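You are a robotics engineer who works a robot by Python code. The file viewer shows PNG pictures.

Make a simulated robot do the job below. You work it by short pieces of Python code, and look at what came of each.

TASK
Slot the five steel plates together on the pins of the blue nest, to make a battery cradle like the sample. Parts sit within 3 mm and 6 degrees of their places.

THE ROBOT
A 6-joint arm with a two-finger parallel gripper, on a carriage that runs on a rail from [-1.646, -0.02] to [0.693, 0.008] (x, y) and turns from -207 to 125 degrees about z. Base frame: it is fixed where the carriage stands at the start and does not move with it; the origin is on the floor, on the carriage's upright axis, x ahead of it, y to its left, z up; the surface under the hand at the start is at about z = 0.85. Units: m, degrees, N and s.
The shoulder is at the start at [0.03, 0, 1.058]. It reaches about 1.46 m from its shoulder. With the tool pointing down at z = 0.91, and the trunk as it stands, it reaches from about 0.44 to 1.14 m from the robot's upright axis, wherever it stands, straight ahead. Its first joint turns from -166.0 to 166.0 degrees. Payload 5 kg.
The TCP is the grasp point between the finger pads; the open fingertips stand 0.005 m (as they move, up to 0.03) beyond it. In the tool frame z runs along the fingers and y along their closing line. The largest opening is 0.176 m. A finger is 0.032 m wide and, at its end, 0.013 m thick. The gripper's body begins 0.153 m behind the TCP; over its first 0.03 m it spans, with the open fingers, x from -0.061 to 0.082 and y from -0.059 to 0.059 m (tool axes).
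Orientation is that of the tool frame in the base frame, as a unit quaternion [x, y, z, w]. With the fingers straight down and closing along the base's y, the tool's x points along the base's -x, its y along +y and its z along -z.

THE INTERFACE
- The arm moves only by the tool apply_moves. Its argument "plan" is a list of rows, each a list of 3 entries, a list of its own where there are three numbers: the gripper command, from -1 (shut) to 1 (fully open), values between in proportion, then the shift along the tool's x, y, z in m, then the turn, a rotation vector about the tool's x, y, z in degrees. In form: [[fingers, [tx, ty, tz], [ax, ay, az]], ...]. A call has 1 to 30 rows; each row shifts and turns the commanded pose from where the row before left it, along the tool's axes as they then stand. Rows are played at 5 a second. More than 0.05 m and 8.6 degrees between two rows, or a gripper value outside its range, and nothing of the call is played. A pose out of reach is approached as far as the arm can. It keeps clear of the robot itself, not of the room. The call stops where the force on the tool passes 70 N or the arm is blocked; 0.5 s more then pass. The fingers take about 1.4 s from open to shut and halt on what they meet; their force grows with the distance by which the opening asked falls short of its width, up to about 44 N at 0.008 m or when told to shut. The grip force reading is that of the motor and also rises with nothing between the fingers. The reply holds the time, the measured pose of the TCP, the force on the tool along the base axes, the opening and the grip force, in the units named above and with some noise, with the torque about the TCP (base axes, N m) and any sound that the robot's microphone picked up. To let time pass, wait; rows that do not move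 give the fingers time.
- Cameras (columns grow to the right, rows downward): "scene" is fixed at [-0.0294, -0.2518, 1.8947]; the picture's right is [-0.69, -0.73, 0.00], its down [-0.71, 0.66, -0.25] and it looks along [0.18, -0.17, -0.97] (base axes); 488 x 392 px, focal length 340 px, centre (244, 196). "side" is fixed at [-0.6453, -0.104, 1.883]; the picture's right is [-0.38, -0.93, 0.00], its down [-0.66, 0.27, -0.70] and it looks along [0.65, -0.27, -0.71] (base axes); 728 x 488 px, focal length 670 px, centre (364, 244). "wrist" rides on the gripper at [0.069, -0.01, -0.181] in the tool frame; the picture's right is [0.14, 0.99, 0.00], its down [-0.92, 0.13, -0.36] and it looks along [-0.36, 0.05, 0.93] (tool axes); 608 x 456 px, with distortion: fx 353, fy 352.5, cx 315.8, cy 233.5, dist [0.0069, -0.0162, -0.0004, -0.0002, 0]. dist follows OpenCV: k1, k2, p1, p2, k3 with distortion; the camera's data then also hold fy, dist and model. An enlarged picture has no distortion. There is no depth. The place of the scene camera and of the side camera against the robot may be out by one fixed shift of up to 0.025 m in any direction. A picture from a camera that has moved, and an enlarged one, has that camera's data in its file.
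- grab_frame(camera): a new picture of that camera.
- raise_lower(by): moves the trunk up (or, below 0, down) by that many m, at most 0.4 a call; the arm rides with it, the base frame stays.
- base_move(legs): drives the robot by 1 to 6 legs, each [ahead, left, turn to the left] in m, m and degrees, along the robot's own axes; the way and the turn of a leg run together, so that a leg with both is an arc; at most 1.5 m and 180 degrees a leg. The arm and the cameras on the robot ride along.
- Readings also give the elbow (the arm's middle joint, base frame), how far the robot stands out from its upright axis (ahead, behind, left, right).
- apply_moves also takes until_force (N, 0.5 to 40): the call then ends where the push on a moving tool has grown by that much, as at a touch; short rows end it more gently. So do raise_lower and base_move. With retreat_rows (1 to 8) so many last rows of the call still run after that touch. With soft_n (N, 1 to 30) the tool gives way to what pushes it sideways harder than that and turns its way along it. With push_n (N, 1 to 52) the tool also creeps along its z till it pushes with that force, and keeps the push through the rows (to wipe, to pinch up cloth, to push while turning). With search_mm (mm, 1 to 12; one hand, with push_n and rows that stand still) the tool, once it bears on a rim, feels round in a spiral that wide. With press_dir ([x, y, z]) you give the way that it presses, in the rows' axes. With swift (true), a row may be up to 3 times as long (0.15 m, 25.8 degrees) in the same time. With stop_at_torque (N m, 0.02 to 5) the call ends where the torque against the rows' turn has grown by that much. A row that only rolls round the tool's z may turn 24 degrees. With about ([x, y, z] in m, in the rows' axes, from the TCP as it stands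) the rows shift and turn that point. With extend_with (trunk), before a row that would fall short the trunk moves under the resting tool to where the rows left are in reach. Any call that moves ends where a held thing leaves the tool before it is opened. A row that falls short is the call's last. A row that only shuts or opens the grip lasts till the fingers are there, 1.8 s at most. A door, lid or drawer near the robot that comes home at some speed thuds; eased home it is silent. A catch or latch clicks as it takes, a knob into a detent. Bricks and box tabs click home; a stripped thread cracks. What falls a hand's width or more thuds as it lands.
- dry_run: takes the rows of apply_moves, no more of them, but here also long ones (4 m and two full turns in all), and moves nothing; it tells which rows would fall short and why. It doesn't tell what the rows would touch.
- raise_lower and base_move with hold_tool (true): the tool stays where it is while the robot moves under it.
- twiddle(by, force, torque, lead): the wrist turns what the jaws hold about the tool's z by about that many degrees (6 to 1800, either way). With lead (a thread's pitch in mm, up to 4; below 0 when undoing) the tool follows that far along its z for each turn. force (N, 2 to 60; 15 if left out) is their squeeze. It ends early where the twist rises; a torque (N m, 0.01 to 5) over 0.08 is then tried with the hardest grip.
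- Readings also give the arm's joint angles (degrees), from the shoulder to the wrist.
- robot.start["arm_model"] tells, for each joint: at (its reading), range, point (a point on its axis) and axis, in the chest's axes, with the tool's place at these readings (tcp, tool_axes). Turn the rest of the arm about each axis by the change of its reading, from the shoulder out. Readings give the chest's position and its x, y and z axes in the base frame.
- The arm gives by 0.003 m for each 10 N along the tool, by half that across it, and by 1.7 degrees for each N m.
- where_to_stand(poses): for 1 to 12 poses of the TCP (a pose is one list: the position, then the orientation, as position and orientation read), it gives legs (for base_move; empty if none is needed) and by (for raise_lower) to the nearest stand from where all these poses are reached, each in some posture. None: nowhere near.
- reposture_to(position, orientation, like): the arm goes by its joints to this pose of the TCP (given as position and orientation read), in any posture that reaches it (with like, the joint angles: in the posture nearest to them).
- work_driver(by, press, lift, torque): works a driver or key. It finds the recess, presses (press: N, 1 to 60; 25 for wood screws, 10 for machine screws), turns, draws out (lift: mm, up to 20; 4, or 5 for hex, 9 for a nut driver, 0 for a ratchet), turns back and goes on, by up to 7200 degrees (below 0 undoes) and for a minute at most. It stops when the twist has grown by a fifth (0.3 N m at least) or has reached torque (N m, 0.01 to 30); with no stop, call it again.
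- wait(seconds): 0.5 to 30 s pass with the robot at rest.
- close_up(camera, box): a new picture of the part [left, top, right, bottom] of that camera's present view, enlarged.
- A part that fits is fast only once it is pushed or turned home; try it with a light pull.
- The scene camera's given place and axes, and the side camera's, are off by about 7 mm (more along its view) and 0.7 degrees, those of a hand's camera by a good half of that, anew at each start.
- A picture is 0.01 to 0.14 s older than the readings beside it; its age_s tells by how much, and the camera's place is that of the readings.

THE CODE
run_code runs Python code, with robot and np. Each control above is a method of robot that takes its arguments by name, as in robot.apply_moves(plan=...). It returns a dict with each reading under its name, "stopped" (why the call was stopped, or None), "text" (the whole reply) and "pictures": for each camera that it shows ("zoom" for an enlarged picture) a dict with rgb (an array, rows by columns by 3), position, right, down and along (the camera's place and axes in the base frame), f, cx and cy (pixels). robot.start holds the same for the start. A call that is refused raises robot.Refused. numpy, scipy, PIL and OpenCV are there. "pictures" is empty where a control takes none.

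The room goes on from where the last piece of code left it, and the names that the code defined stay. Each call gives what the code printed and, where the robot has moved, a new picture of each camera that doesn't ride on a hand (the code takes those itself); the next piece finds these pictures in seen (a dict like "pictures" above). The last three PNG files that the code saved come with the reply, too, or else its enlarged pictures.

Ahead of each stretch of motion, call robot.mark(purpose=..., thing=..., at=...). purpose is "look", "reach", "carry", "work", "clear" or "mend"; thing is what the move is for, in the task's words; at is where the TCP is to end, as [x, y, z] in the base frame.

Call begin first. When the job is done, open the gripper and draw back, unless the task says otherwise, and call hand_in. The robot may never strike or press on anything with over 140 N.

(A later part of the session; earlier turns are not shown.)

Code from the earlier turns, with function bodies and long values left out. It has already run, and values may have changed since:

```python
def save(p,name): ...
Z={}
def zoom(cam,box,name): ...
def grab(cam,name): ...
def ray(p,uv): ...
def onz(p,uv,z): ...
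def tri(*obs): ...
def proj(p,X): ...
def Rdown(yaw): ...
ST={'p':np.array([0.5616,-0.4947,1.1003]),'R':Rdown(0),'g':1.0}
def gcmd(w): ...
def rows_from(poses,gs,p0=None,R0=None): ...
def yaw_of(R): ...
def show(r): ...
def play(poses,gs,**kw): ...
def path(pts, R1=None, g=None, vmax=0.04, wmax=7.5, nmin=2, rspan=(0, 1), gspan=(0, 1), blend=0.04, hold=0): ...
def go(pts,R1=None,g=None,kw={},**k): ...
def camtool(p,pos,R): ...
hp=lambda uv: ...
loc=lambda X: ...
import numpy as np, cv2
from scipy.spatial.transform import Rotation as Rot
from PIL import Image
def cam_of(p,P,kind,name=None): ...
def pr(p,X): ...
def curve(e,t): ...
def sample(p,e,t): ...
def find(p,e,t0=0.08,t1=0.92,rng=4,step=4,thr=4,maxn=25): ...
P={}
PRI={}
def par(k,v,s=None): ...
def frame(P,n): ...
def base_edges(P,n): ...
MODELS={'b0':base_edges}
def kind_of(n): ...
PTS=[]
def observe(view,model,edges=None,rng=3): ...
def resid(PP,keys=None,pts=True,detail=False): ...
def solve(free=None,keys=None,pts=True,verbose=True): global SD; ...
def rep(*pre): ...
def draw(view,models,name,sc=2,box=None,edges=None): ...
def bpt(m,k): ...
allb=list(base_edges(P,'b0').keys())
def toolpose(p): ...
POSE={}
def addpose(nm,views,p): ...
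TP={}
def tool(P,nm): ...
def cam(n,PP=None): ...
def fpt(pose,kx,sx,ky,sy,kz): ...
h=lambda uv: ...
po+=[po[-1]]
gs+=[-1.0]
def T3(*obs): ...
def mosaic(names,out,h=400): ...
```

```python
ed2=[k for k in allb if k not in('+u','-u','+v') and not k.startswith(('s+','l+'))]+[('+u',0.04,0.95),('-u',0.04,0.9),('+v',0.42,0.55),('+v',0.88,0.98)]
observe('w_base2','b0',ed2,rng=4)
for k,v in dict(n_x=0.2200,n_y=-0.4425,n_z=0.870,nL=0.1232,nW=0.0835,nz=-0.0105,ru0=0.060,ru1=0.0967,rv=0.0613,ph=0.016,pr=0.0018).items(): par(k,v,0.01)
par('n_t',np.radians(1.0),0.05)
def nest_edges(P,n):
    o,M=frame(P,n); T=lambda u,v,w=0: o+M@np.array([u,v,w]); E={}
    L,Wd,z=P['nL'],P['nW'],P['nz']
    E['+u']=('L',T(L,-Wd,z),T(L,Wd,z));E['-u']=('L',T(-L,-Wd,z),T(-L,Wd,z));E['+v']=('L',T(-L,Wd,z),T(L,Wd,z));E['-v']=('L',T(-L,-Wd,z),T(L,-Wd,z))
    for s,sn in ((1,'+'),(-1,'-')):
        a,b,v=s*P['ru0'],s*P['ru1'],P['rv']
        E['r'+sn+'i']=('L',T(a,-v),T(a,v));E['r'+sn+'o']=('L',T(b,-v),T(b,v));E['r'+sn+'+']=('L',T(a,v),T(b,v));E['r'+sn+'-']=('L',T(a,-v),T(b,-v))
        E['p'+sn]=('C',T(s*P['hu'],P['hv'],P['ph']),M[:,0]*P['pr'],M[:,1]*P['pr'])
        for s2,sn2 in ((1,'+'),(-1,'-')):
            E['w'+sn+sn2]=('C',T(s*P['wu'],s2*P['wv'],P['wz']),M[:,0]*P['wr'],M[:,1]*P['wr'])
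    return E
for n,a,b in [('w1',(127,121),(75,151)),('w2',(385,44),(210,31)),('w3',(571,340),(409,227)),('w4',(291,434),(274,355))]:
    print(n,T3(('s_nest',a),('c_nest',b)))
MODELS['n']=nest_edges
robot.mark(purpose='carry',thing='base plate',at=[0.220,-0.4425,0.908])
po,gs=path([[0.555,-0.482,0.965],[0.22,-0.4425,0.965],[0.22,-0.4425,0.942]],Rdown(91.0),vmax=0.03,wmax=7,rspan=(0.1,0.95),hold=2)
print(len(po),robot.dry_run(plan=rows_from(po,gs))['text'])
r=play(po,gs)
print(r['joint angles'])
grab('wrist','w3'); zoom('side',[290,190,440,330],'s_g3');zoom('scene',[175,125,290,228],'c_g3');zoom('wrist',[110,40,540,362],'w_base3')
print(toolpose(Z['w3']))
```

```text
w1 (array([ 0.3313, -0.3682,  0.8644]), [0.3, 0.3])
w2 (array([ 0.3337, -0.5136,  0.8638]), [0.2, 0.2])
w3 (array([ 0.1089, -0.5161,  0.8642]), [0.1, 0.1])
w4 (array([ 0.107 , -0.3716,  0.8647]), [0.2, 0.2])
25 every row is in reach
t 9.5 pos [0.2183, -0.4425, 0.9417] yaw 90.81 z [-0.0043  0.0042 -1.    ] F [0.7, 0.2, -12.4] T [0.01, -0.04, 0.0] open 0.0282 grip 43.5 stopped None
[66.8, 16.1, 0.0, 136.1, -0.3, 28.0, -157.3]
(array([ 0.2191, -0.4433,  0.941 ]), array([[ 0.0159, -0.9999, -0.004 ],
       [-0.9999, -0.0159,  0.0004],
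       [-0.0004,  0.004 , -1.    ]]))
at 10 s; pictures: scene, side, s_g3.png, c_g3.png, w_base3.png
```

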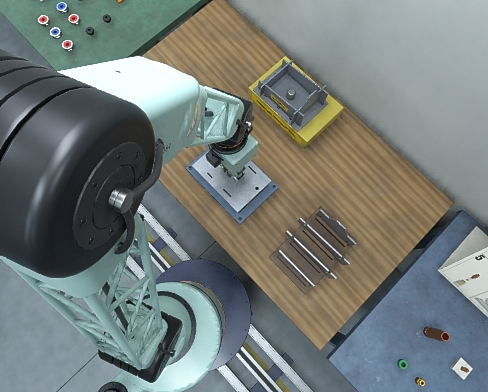

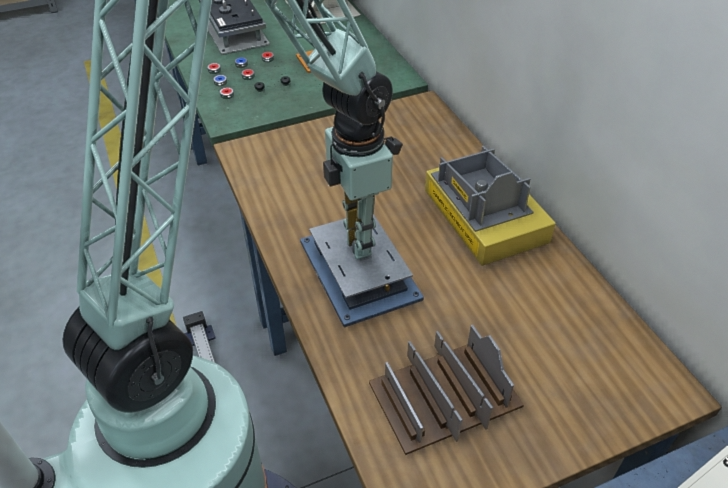

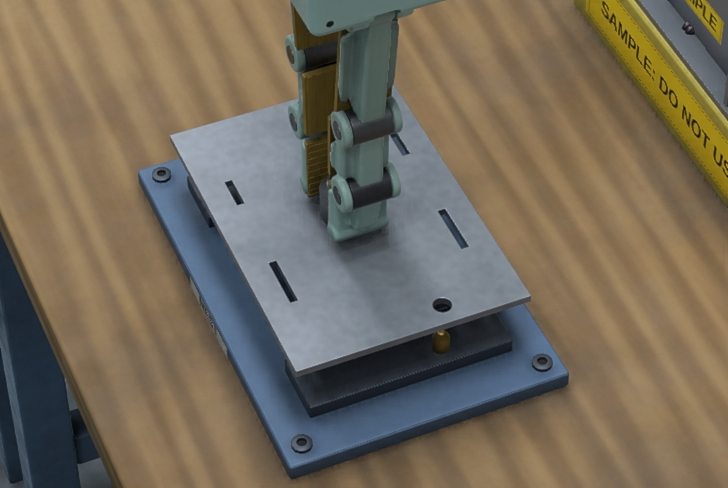

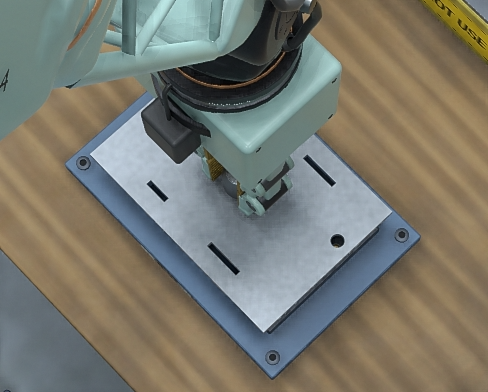

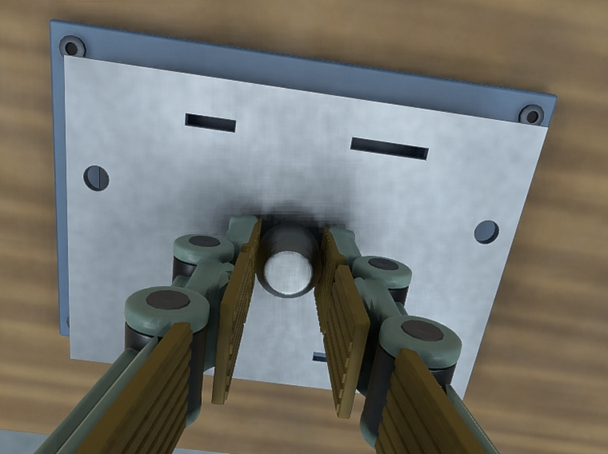

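```python
addpose('p3',['w3','w_base3'],Z['w3'])
for k,v in dict(wu=0.1122,wv=0.0725,wz=-0.006,wr=0.003).items(): par(k,v,0.01)
for k,v in dict(b1_x=0.219,b1_y=-0.4425,b1_z=0.907).items(): par(k,v,0.01)
par('b1_t',np.radians(1),0.05);par('b1_a',0,0.03);par('b1_b',0,0.03); MODELS['b1']=base_edges
def npt(su,sv,ku,kv,kz):
    def fn(P):
        o,M=frame(P,'n'); return o+M@np.array([su*P[ku],sv*P[kv],P[kz]])
    return fn
tmp=[]
for v,L in {'s_g3':{'c2':(170,135),'c1':(296,371),'c4':(531,297),'h1':(442,304)},'c_g3':{'c2':(90,155),'c1':(265,332),'c4':(392,211),'h1':(337,240)},'w_base3':{'c3':(64,56),'c4':(548,127),'c2':(70,358),'h1':(486,231),'h2':(96,178)}}.items():
    for k,uv in L.items(): tmp.append((v,bpt('b1',k),np.array(uv,float),1.0))
for v,L in {'s_nest':[(1,1,(127,121)),(1,-1,(385,44)),(-1,-1,(571,340)),(-1,1,(291,434))],'c_nest':[(1,1,(75,151)),(1,-1,(210,31)),(-1,-1,(409,227)),(-1,1,(274,355))],'w_base3':[(1,-1,(71,47)),(-1,-1,(532,116))]}.items():
    for su,sv,uv in L: tmp.append((v,npt(su,sv,'wu','wv','wz'),np.array(uv,float),1.0))
n0=len(PTS); PTS+=tmp
solve([k for k in P if k.startswith(('b1_','n_','p3_')) or k in('wu','wv','wz')],keys=[],verbose=False); del PTS[n0:]
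alln=[k for k in nest_edges(P,'n') if k[0]!='p']
for it in range(2):
    observe('s_nest','n',alln,rng=2.5);observe('c_nest','n',alln,rng=2.5)
    observe('w_base3','n',['-v','+u','w+-','w--'],rng=3)
    observe('w_base3','b1',[e for e in ed2 if e!='k'],rng=3)
    observe('s_g3','b1',['+v','-u',('-v',0.05,0.75),('+u',0.5,0.95),'h-']+[k for k in allb if k[:2] in('l+','l-','s+')],rng=3)
    observe('c_g3','b1',['+v','-u',('-v',0.05,0.5),('+u',0.6,0.95),'h-']+[k for k in allb if k[:2] in('l+','l-','s+')],rng=2.5)
    solve(verbose=it)
rep()
draw('w_base3',['b1','n'],'d1');draw('s_nest',['n'],'d2');draw('s_g3',['b1'],'d3')
```

```text
('w_base', 'b0') 253 med 0.07 rms 0.14
('s_base', 'b0') 289 med 0.16 rms 0.36
('c_base', 'b0') 241 med 0.08 rms 0.15
('w_base1', 'b0') 252 med 0.10 rms 0.20
('w_base2', 'b0') 238 med 0.11 rms 0.26
('s_nest', 'n') 275 med 0.24 rms 0.42
('c_nest', 'n') 260 med 0.25 rms 0.36
('w_base3', 'n') 67 med 0.29 rms 0.44
('w_base3', 'b1') 195 med 0.14 rms 0.25
('s_g3', 'b1') 173 med 0.20 rms 0.28
('c_g3', 'b1') 153 med 0.20 rms 0.30
('w_f1', 'pts') 18 med 0.37 rms 0.84
('s_f1', 'pts') 22 med 0.37 rms 0.88
('c_f1', 'pts') 12 med 0.52 rms 0.53
wrist_x 0.63(0.20); wrist_y -2.94(0.89); wrist_z 0.13(2.20); wrist_a 0.38(0.06); wrist_b 0.16(0.06); wrist_c 0.19(0.05); scene_x 0.15(4.03); scene_y -2.47(4.02); scene_z 0.28(4.03); scene_a -0.63(0.04); scene_b 0.20(0.04); scene_c -0.25(0.06); side_x -0.08(4.05); side_y 1.96(4.04); side_z -3.52(4.03); side_a -0.25(0.03); side_b -0.09(0.05); side_c 0.36(0.05); sh_x 0.97(4.13); sh_y -2.95(4.13); sh_z -13.04(4.64); bL 99.83(0.14); bW 69.84(0.10); hu 87.02(0.12); hv -22.00(0.04); hr 5.44(0.02); sv 51.94(0.07); sw 2.37(0.01); l0 -52.43(0.10); l1 -19.57(0.07); s0 29.60(0.08); s1 50.46(0.10); kh 25.55(0.09); kr 9.69(0.03); bt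 5.00(5.00); b0_x 555.33(0.31); b0_y -482.27(0.25); b0_z 851.75(2.39); b0_t -115.29(0.06); p0_x 0.26(0.31); p0_y -0.40(0.29); p0_z 0.03(0.28); p0_a 0.01(0.07); p0_b -0.05(0.07); p0_c 0.04(0.05); p1_x -0.01(0.25); p1_y 0.43(0.25); p1_z -0.93(0.22); p1_a 0.05(0.05); p1_b 0.06(0.06); p1_c 0.00(0.05); fd_x 17.16(0.20); fd_y 48.05(0.10); fd_z -12.79(2.37); fm_x 16.46(0.43); fm_y 49.31(0.10); fm_z -62.29(2.38); pm_x 15.66(0.13); pm_y 36.36(0.12); pm_z -58.57(2.37); pm_z2 -10.00(10.00); pt_x 15.97(0.20); pt_y 30.17(0.13); pt_z 32.12(2.39); pt_z2 -8.00(10.00); p2_x -0.20(0.25); p2_y -0.35(0.24); p2_z 0.30(0.24); p2_a 0.07(0.06); p2_b -0.02(0.07); p2_c 0.08(0.05); n_x 219.16(0.39); n_y -442.81(0.34); n_z 868.92(2.39); nL 124.45(0.18); nW 84.07(0.13); nz -10.97(0.08); ru0 60.01(0.10); ru1 97.71(0.14); rv 61.67(0.10); ph 16.00(10.00); pr 1.80(10.00); n_t 0.88(0.06); p3_x -0.05(0.37); p3_y 0.32(0.34); p3_z 0.62(0.27); p3_a 0.02(0.07); p3_b -0.14(0.07); p3_c 0.00(0.05); wu 113.02(0.17); wv 73.00(0.13); wz -6.66(0.12); wr 2.76(0.05); b1_x 218.94(0.38); b1_y -443.13(0.34); b1_z 904.71(2.39); b1_t 0.72(0.07); b1_a 0.18(0.07); b1_b 0.39(0.04)
at 10 s; pictures: d1.png, d2.png, d3.png
```

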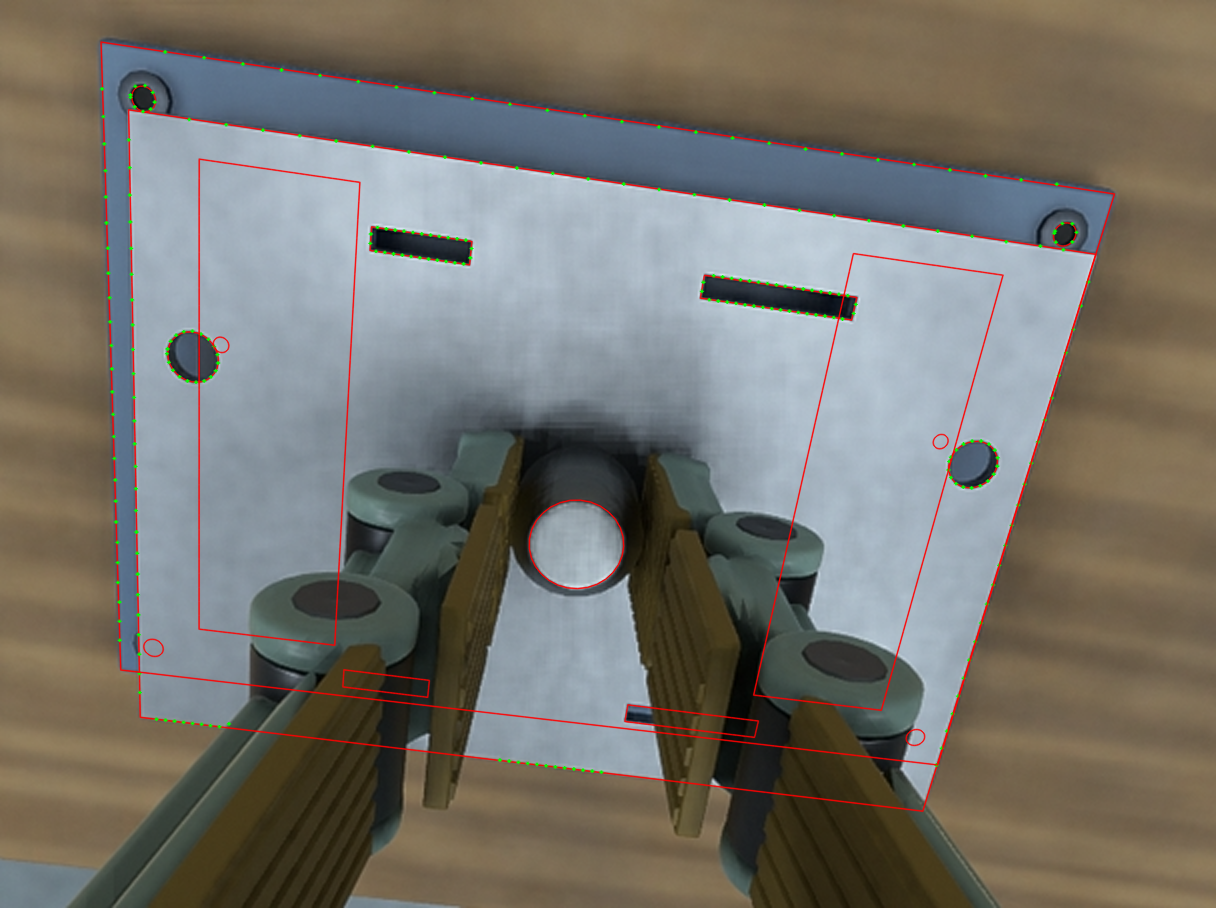

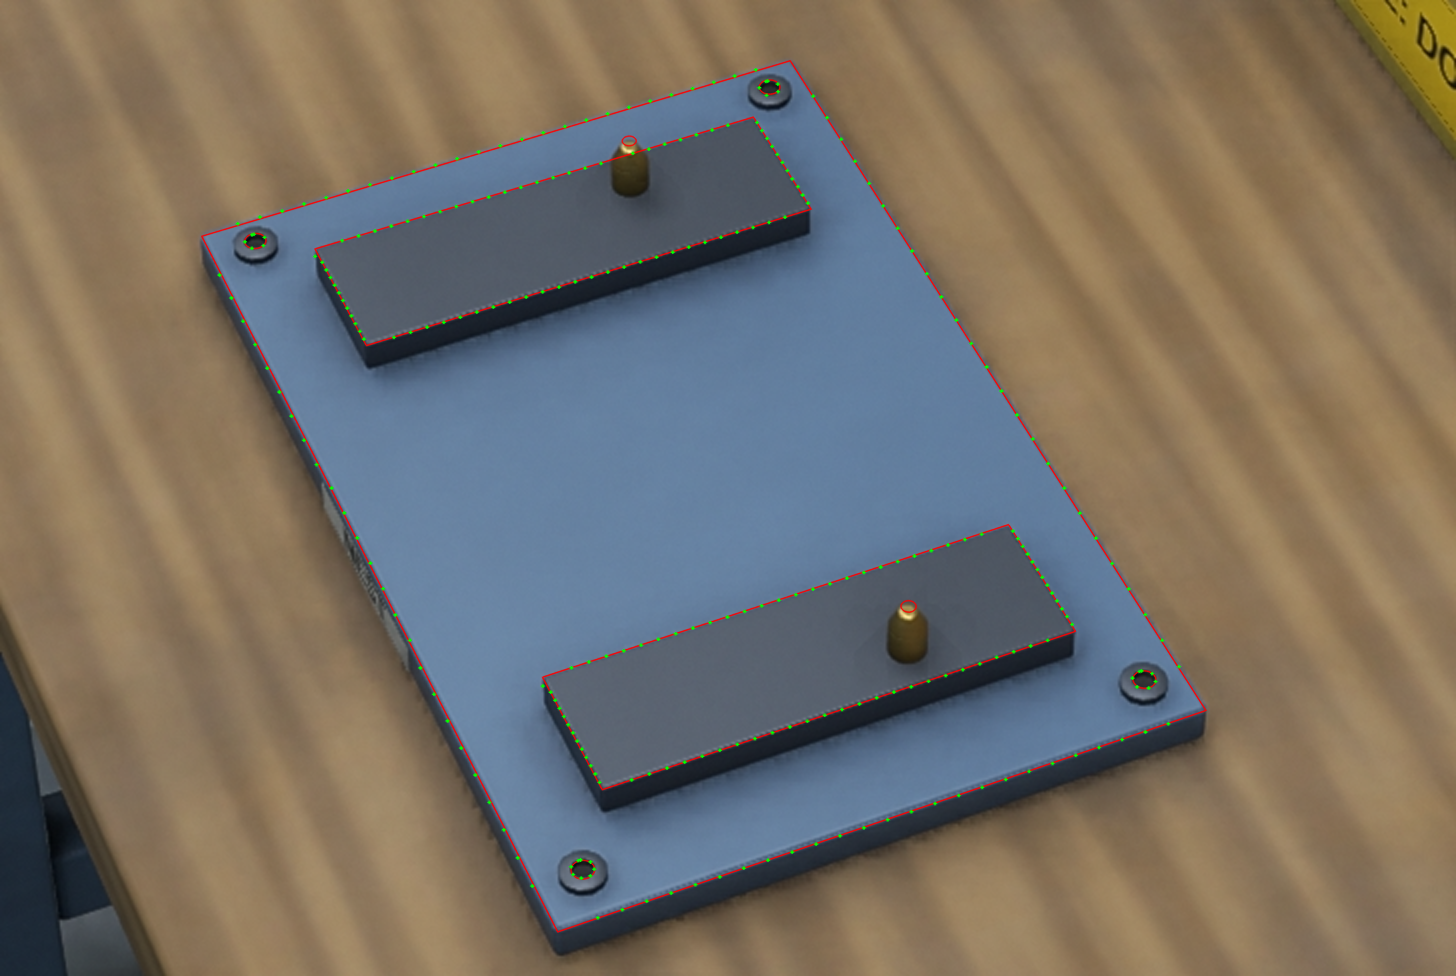

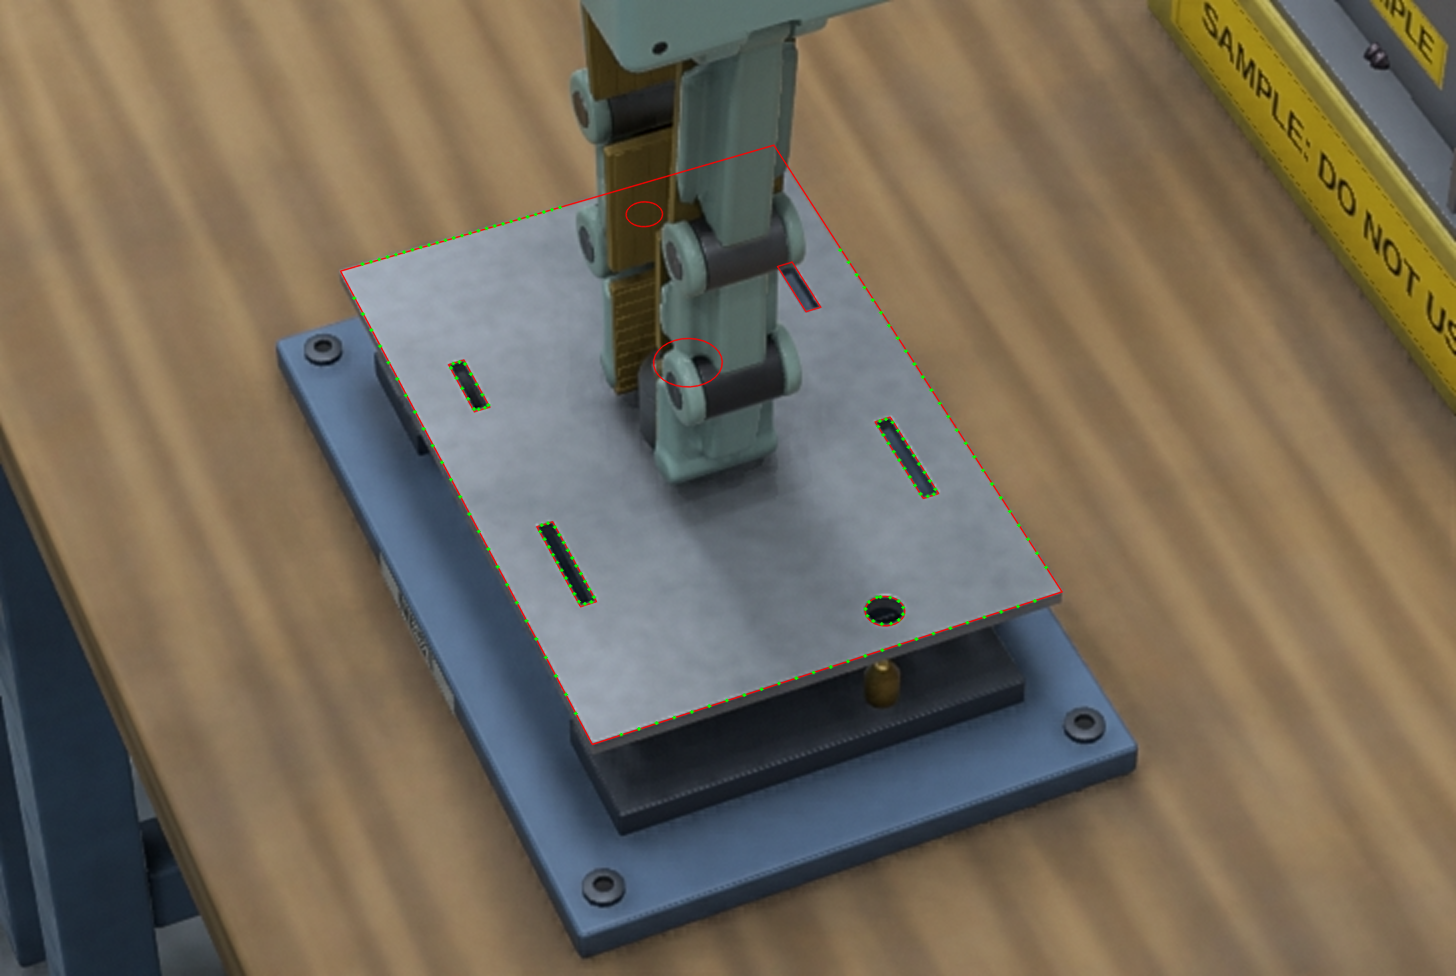

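```python
robot.mark(purpose='carry',thing='base plate',at=[0.220,-0.4425,0.908])
p0=ST['p']+np.array([0.0002,0.0003,0]);R1=Rdown(91.15)
dz=[4,9,14,19,23,26,29,31,32.5,34,35.5,37,38.5]
r=play([(p0-[0,0,d/1000],R1) for d in dz],[-1]*len(dz),until_force=14)
print(r['text'])
grab('wrist','w4'); zoom('side',[290,200,440,330],'s_g4');zoom('wrist',[110,40,540,362],'w_base4')
print(toolpose(Z['w4']))
```

```text
t 12.5 pos [0.2191, -0.4421, 0.9092] yaw 91.30 z [-0.0014 -0.0014 -1.    ] F [0.5, 1.8, -8.8] T [0.18, -0.3, -0.12] open 0.0282 grip 43.6 stopped stopped in row 13: the force on the tool changed by as much as was asked; the commanded pose now lies on the row's line, as far along as the tool got
t: 12.5
position: [0.2191, -0.4421, 0.9092]
orientation: [0.715, -0.699, 0.0, 0.001]
wrist_force: [0.5, 1.8, -8.8]
ft_torque: [0.18, -0.3, -0.12]
opening: 0.0282
grip_force: 43.6
joint angles: [66.8, 19.0, 0.0, 137.7, -0.2, 23.3, -157.8]
elbow: [0.1276, -0.2305, 1.658]
joints allow a turn about the tool's z of: [330.0, -10.0]
trunk travel left (down, up): [-0.025, 0.325]
robot x, y, heading: [-0.0052, 0.001, -0.1]
stands out: [0.925, 1.878, 0.315, 0.532]
chest position: [0.0009, 0.0003, 1.0587]
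chest axes: [[1.0, 0.0001, -0.0001], [-0.0001, 1.0, 0.0002], [0.0001, -0.0002, 1.0]]
stopped in row 13: the force on the tool changed by as much as was asked; the commanded pose now lies on the row's line, as far along as the tool got
(array([ 0.2181, -0.4437,  0.9112]), array([[ 0.0225, -0.9997,  0.0003],
       [-0.9997, -0.0225,  0.0004],
       [-0.0004, -0.0003, -1.    ]]))
at 13 s; pictures: scene, side, w4.png, s_g4.png, w_base4.png
```

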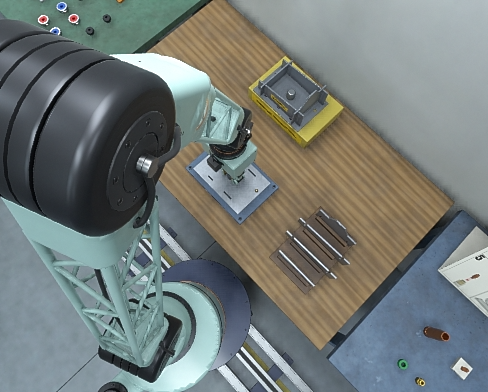

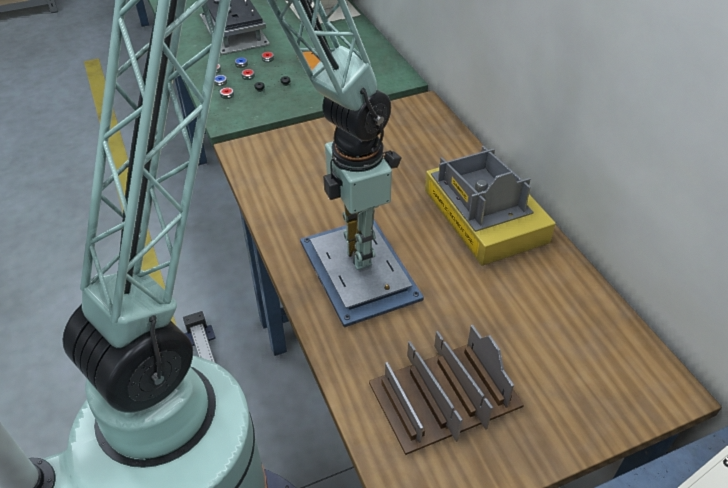

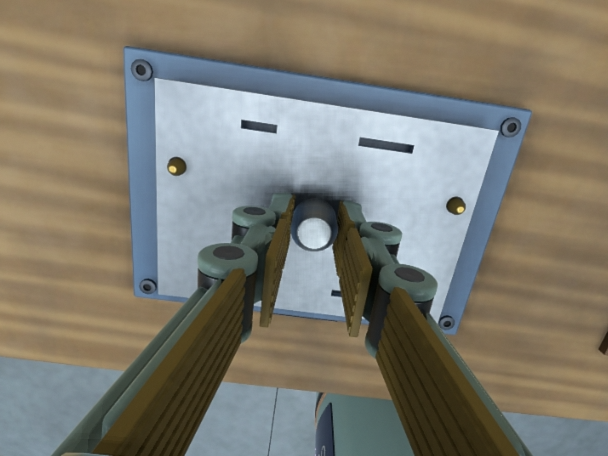

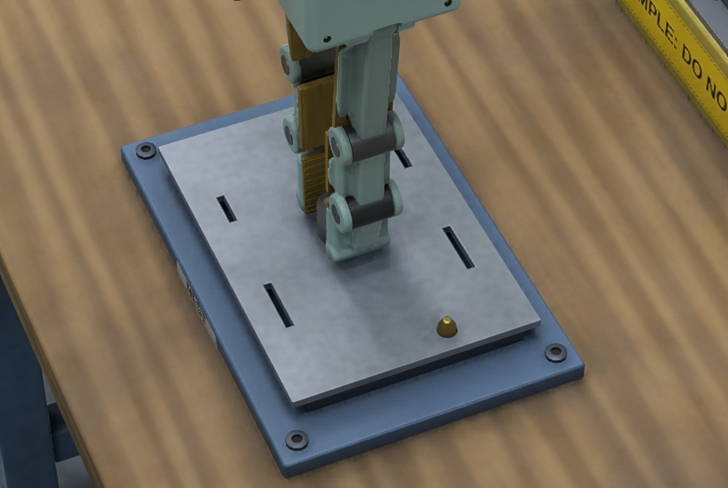

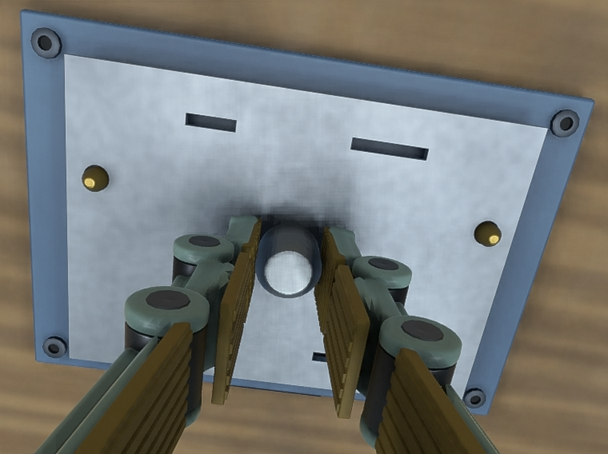

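```python
addpose('p4',['w4','w_base4'],Z['w4'])
for nm in ('p0','p1','p2','p3','p4'):
    for k in 'xyz': PRI[nm+'_'+k]=(0,0.0006)
for k,v in dict(b2_x=P['n_x'],b2_y=P['n_y'],b2_z=P['n_z']+0.004).items(): par(k,v,0.01)
par('b2_t',P['n_t'],0.05);par('b2_a',0,0.03);par('b2_b',0,0.03); MODELS['b2']=base_edges
for it in range(3):
    rg=4 if it==0 else 2.5
    observe('w_base4','n',['-v','+u','-u','w+-','w--','w++'],rng=rg)
    observe('w_base4','b2',[e for e in ed2 if e not in('k','h+','h-')],rng=rg)
    observe('s_g4','b2',['+v','-u',('-v',0.05,0.75),('+u',0.5,0.95)]+[k for k in allb if k[:2] in('l+','l-','s+')],rng=rg)
    solve([k for k in P if k.startswith(('b2_','p4_'))],keys=[('w_base4','n'),('w_base4','b2'),('s_g4','b2')],pts=False,verbose=it==2)
rep('b2','p4','n_')
for k,(a,b) in {'A_far':((168,160),(114,199)),'A_near':((286,379),(250,336)),
'B_far':((243,90),(144,123)),'B_near':((418,352),(337,306)),
'C_far':((337,56),(196,72)),'C_near':((520,310),(390,250)),
'D_far':((455,33),(276,39)),'D_near':((592,237),(414,172)),'D_t1':((514,70),(340,81)),'D_t2':((546,118),(376,114)),
'r1':((108,222),(75,224)),'r2':((231,464),(216,370)),'r3':((629,304),(418,160))}.items(): print(k,T3(('s_rack',a),('c_rack',b)))
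zoom('side',[385,322,535,442],'s_rack2');zoom('scene',[280,208,362,282],'c_rack2')
for v in ('s_rack2','c_rack2'): draw(v,[],'d_'+v)
```

```text
('w_base4', 'n') 101 med 0.23 rms 0.40
('w_base4', 'b2') 158 med 0.10 rms 0.22
('s_g4', 'b2') 164 med 0.16 rms 0.22
n_x 219.16(0.00); n_y -442.81(0.00); n_z 868.92(0.00); n_t 0.88(0.00); p4_x 1.28(0.12); p4_y 0.62(0.06); p4_z -0.06(0.06); p4_a 0.00(0.05); p4_b -0.07(0.06); p4_c 0.00(0.02); b2_x 219.44(0.06); b2_y -443.18(0.03); b2_z 874.14(0.07); b2_t 0.88(0.03); b2_a 0.07(0.06); b2_b -0.00(0.04)
A_far (array([-0.0448, -0.3867,  0.9038]), [0.7, 0.7])
A_near (array([-0.1792, -0.3891,  0.904 ]), [0.1, 0.1])
B_far (array([-0.0203, -0.4409,  0.9045]), [0.1, 0.1])
B_near (array([-0.2025, -0.4441,  0.9296]), [0.0, 0.0])
C_far (array([-0.0197, -0.4958,  0.9051]), [0.2, 0.2])
C_near (array([-0.2016, -0.4988,  0.9301]), [0.3, 0.3])
D_far (array([-0.0427, -0.5514,  0.9248]), [0.3, 0.3])
D_near (array([-0.1772, -0.5533,  0.9244]), [0.1, 0.1])
D_t1 (array([-0.0938, -0.5531,  0.9552]), [0.2, 0.2])
D_t2 (array([-0.1265, -0.5528,  0.9574]), [0.7, 0.7])
r1 (array([-0.0386, -0.3572,  0.8558]), [0.3, 0.3])
r2 (array([-0.1864, -0.3596,  0.8553]), [0.1, 0.1])
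r3 (array([-0.1839, -0.5836,  0.8543]), [0.4, 0.4])
at 13 s; pictures: c_rack2.png, d_s_rack2.png, d_c_rack2.png
```

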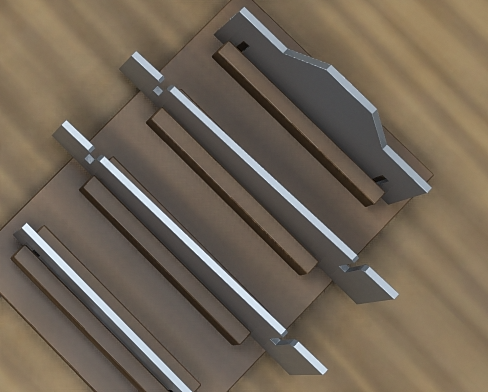

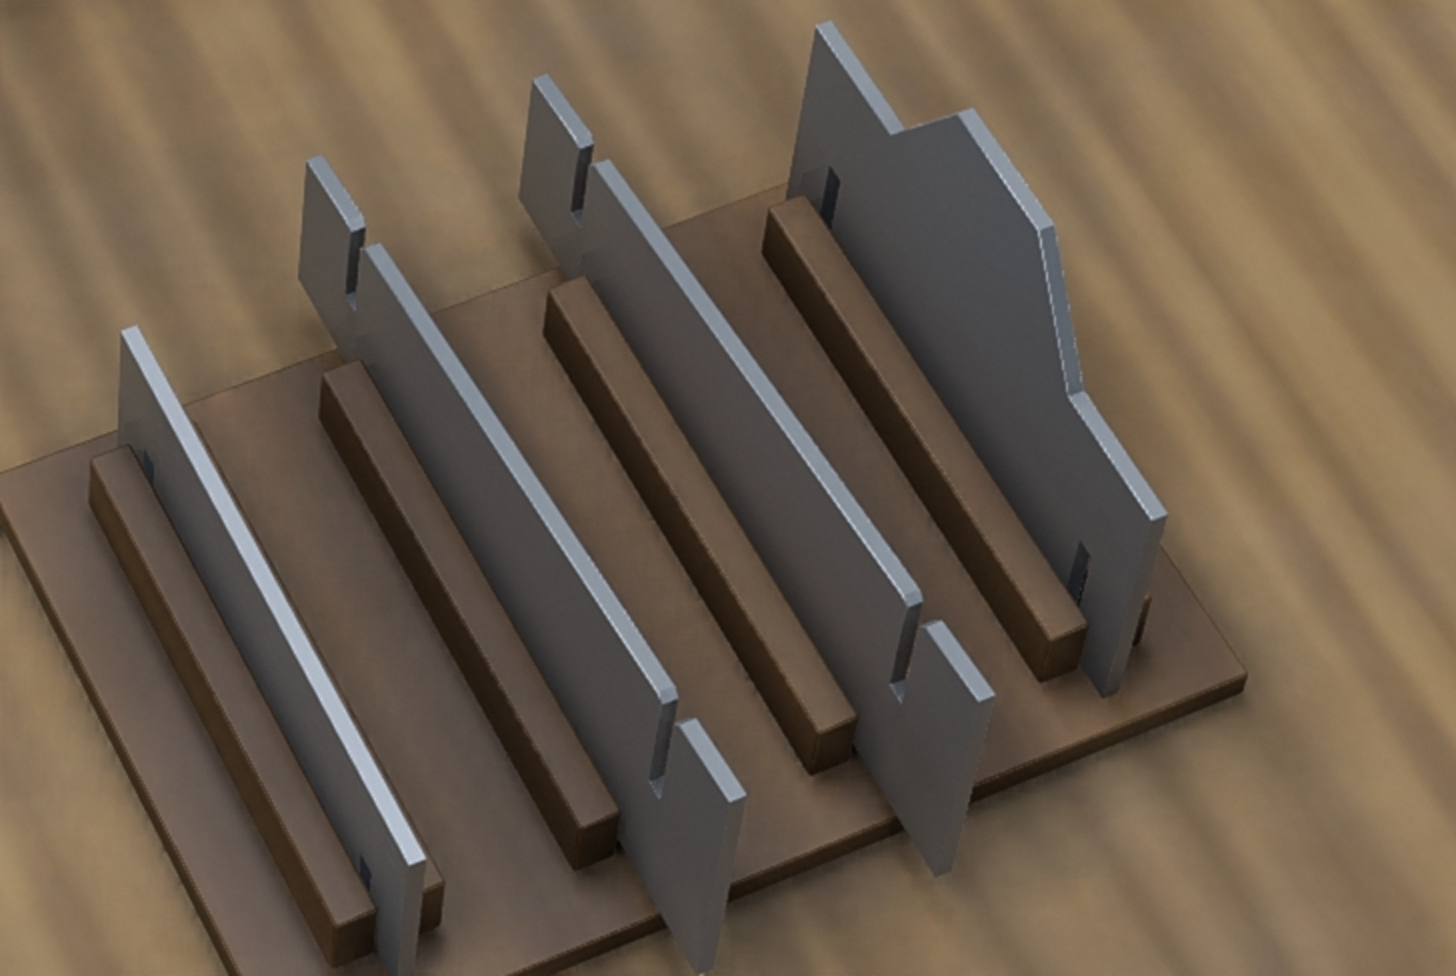

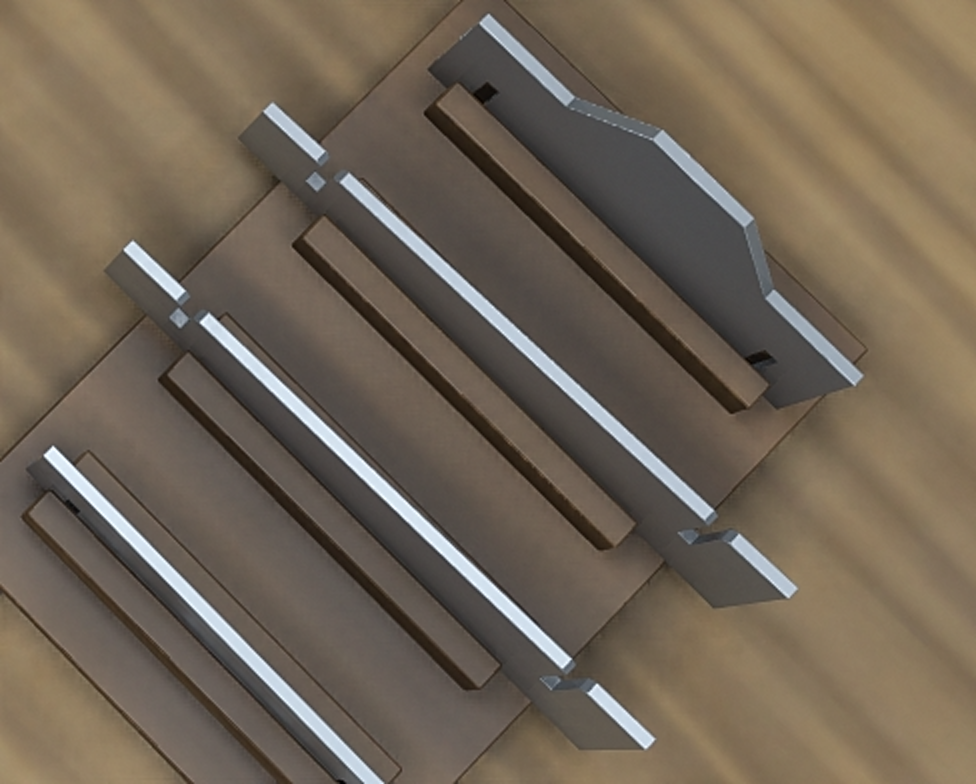

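```python
ST['p']=np.array([p0[0],p0[1],0.9097]);ST['R']=R1
robot.mark(purpose='clear',thing='base plate',at=[0.22,-0.4425,0.95])
r=play([(ST['p'].copy(),R1)],[gcmd(0.044)])
robot.mark(purpose='reach',thing='first side wall',at=[-0.118,-0.4428,0.92])
po,gs=path([[0.22,-0.4425,0.995],[-0.118,-0.4428,0.995],[-0.118,-0.4428,0.968]],Rdown(1.0),gcmd(0.028),vmax=0.04,wmax=7.5,rspan=(0.1,0.88),gspan=(0.4,0.8),hold=1,blend=0.05)
print(len(po),robot.dry_run(plan=rows_from(po,gs))['text'])
r=play(po,gs)
print(r['joint angles'])
grab('wrist','w5'); zoom('side',[290,210,440,330],'s_b5');zoom('scene',[175,130,290,228],'c_b5');zoom('wrist',[130,40,500,340],'w_r5')
print(toolpose(Z['w5']))
save(Z['w5'],'w5.png')
```

```text
t 13.3 pos [0.2206, -0.4435, 0.9105] yaw 91.30 z [-0.0028 -0.0029 -1.    ] F [-0.1, 0.1, 0.6] T [-0.02, 0.02, -0.01] open 0.0438 grip 0.0 stopped None
19 every row is in reach
t 17.5 pos [-0.1189, -0.4444, 0.9676] yaw 0.92 z [ 0.    -0.002 -1.   ] F [0.8, -0.9, 0.2] T [0.03, -0.01, -0.02] open 0.0283 grip 0.1 stopped None
[108.6, 12.8, 0.0, 136.3, 0.2, 30.8, -109.6]
(array([-0.1179, -0.4453,  0.9683]), array([[-0.9999, -0.0154,  0.0028],
       [-0.0154,  0.9999, -0.0024],
       [-0.0028, -0.0024, -1.    ]]))
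at 17 s; pictures: scene, side, c_b5.png, w_r5.png, w5.png
```

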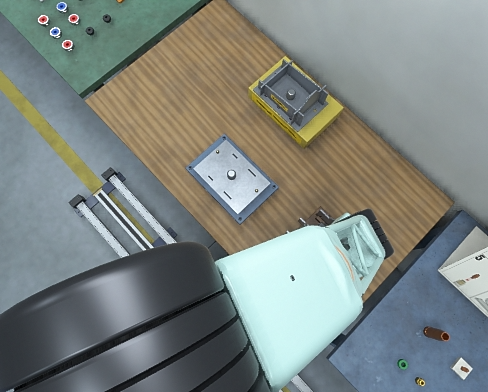

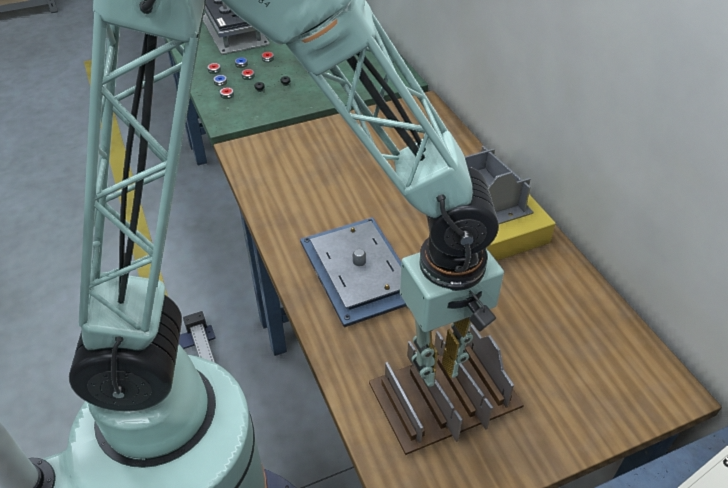

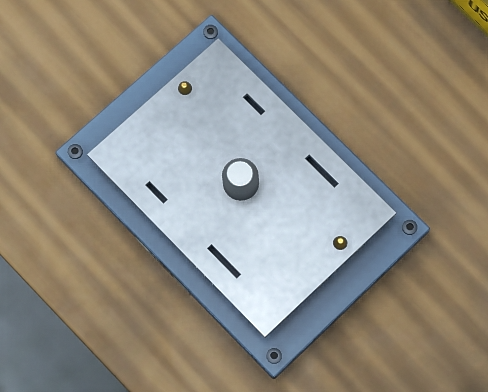

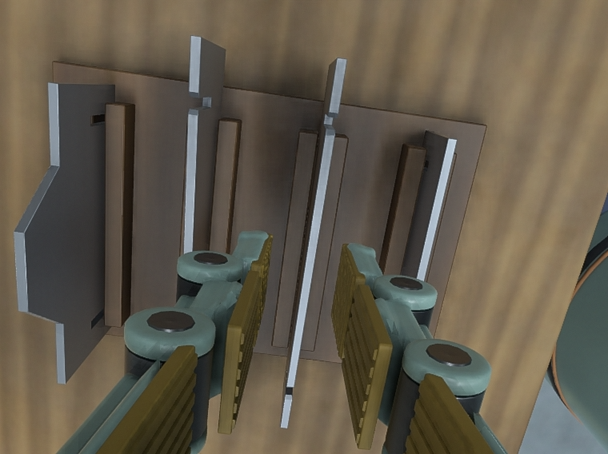

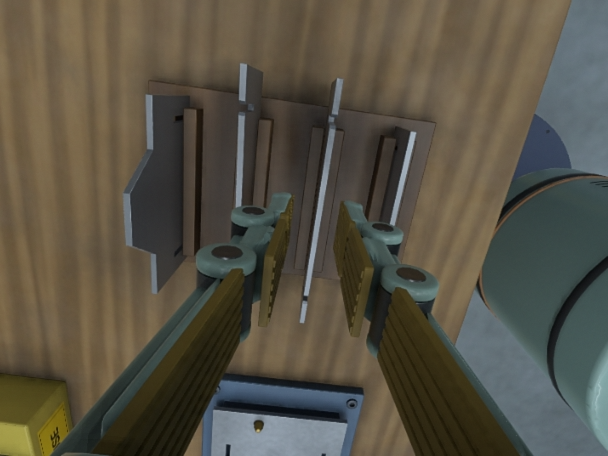

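```python
zoom('wrist',[225,55,365,160],'w_r5a'); zoom('wrist',[235,230,375,335],'w_r5b')
addpose('p5',['w5','w_r5','w_r5a','w_r5b'],Z['w5'])
for k in 'xyz': PRI['p5_'+k]=(0,0.0006)
# +y face corners of wall C and B in side / scene (2x picks)
for n,a,b in [('C far end',(532,79),(263,110)),('C far slot outer',(572,142),(316,163)),('C far slot inner',(597,165),(341,180)),('C near slot inner',(901,592),(704,519)),('C near slot outer',(927,626),(729,540)),('C near end',(978,701),(789,598)),
('C near bottom',(935,877),(714,607)),('C far bottom',(519,203),(239,138)),('C near slot bottom',(897,702),(686,544)),('C far slot bottom',(577,224),(315,191)),
('B far end',(307,160),(124,248)),('B near end',(728,801),(647,749))]:
    print(n,T3(('s_rack2',h(a)),('c_rack2',h(b))))
draw('w_r5a',[],'d1');draw('w_r5b',[],'d2')
```

```text
C far end (array([-0.0183, -0.4946,  0.9043]), [0.2, 0.2])
C far slot outer (array([-0.0385, -0.4941,  0.9069]), [0.2, 0.2])
C far slot inner (array([-0.0465, -0.4957,  0.9076]), [0.0, 0.0])
C near slot inner (array([-0.1736, -0.4966,  0.9261]), [0.2, 0.2])
C near slot outer (array([-0.182 , -0.4977,  0.9254]), [0.0, 0.0])
C near end (array([-0.2021, -0.4972,  0.929 ]), [0.1, 0.1])
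C near bottom (array([-0.202 , -0.4974,  0.8608]), [0.1, 0.1])
C far bottom (array([-0.0189, -0.4948,  0.859 ]), [0.2, 0.2])
C near slot bottom (array([-0.1798, -0.4963,  0.8944]), [0.0, 0.0])
C far slot bottom (array([-0.0442, -0.4941,  0.8839]), [0.0, 0.0])
B far end (array([-0.0193, -0.4399,  0.9043]), [0.2, 0.2])
B near end (array([-0.203 , -0.4423,  0.9293]), [0.3, 0.3])
at 17 s; pictures: w_r5b.png, d1.png, d2.png
```

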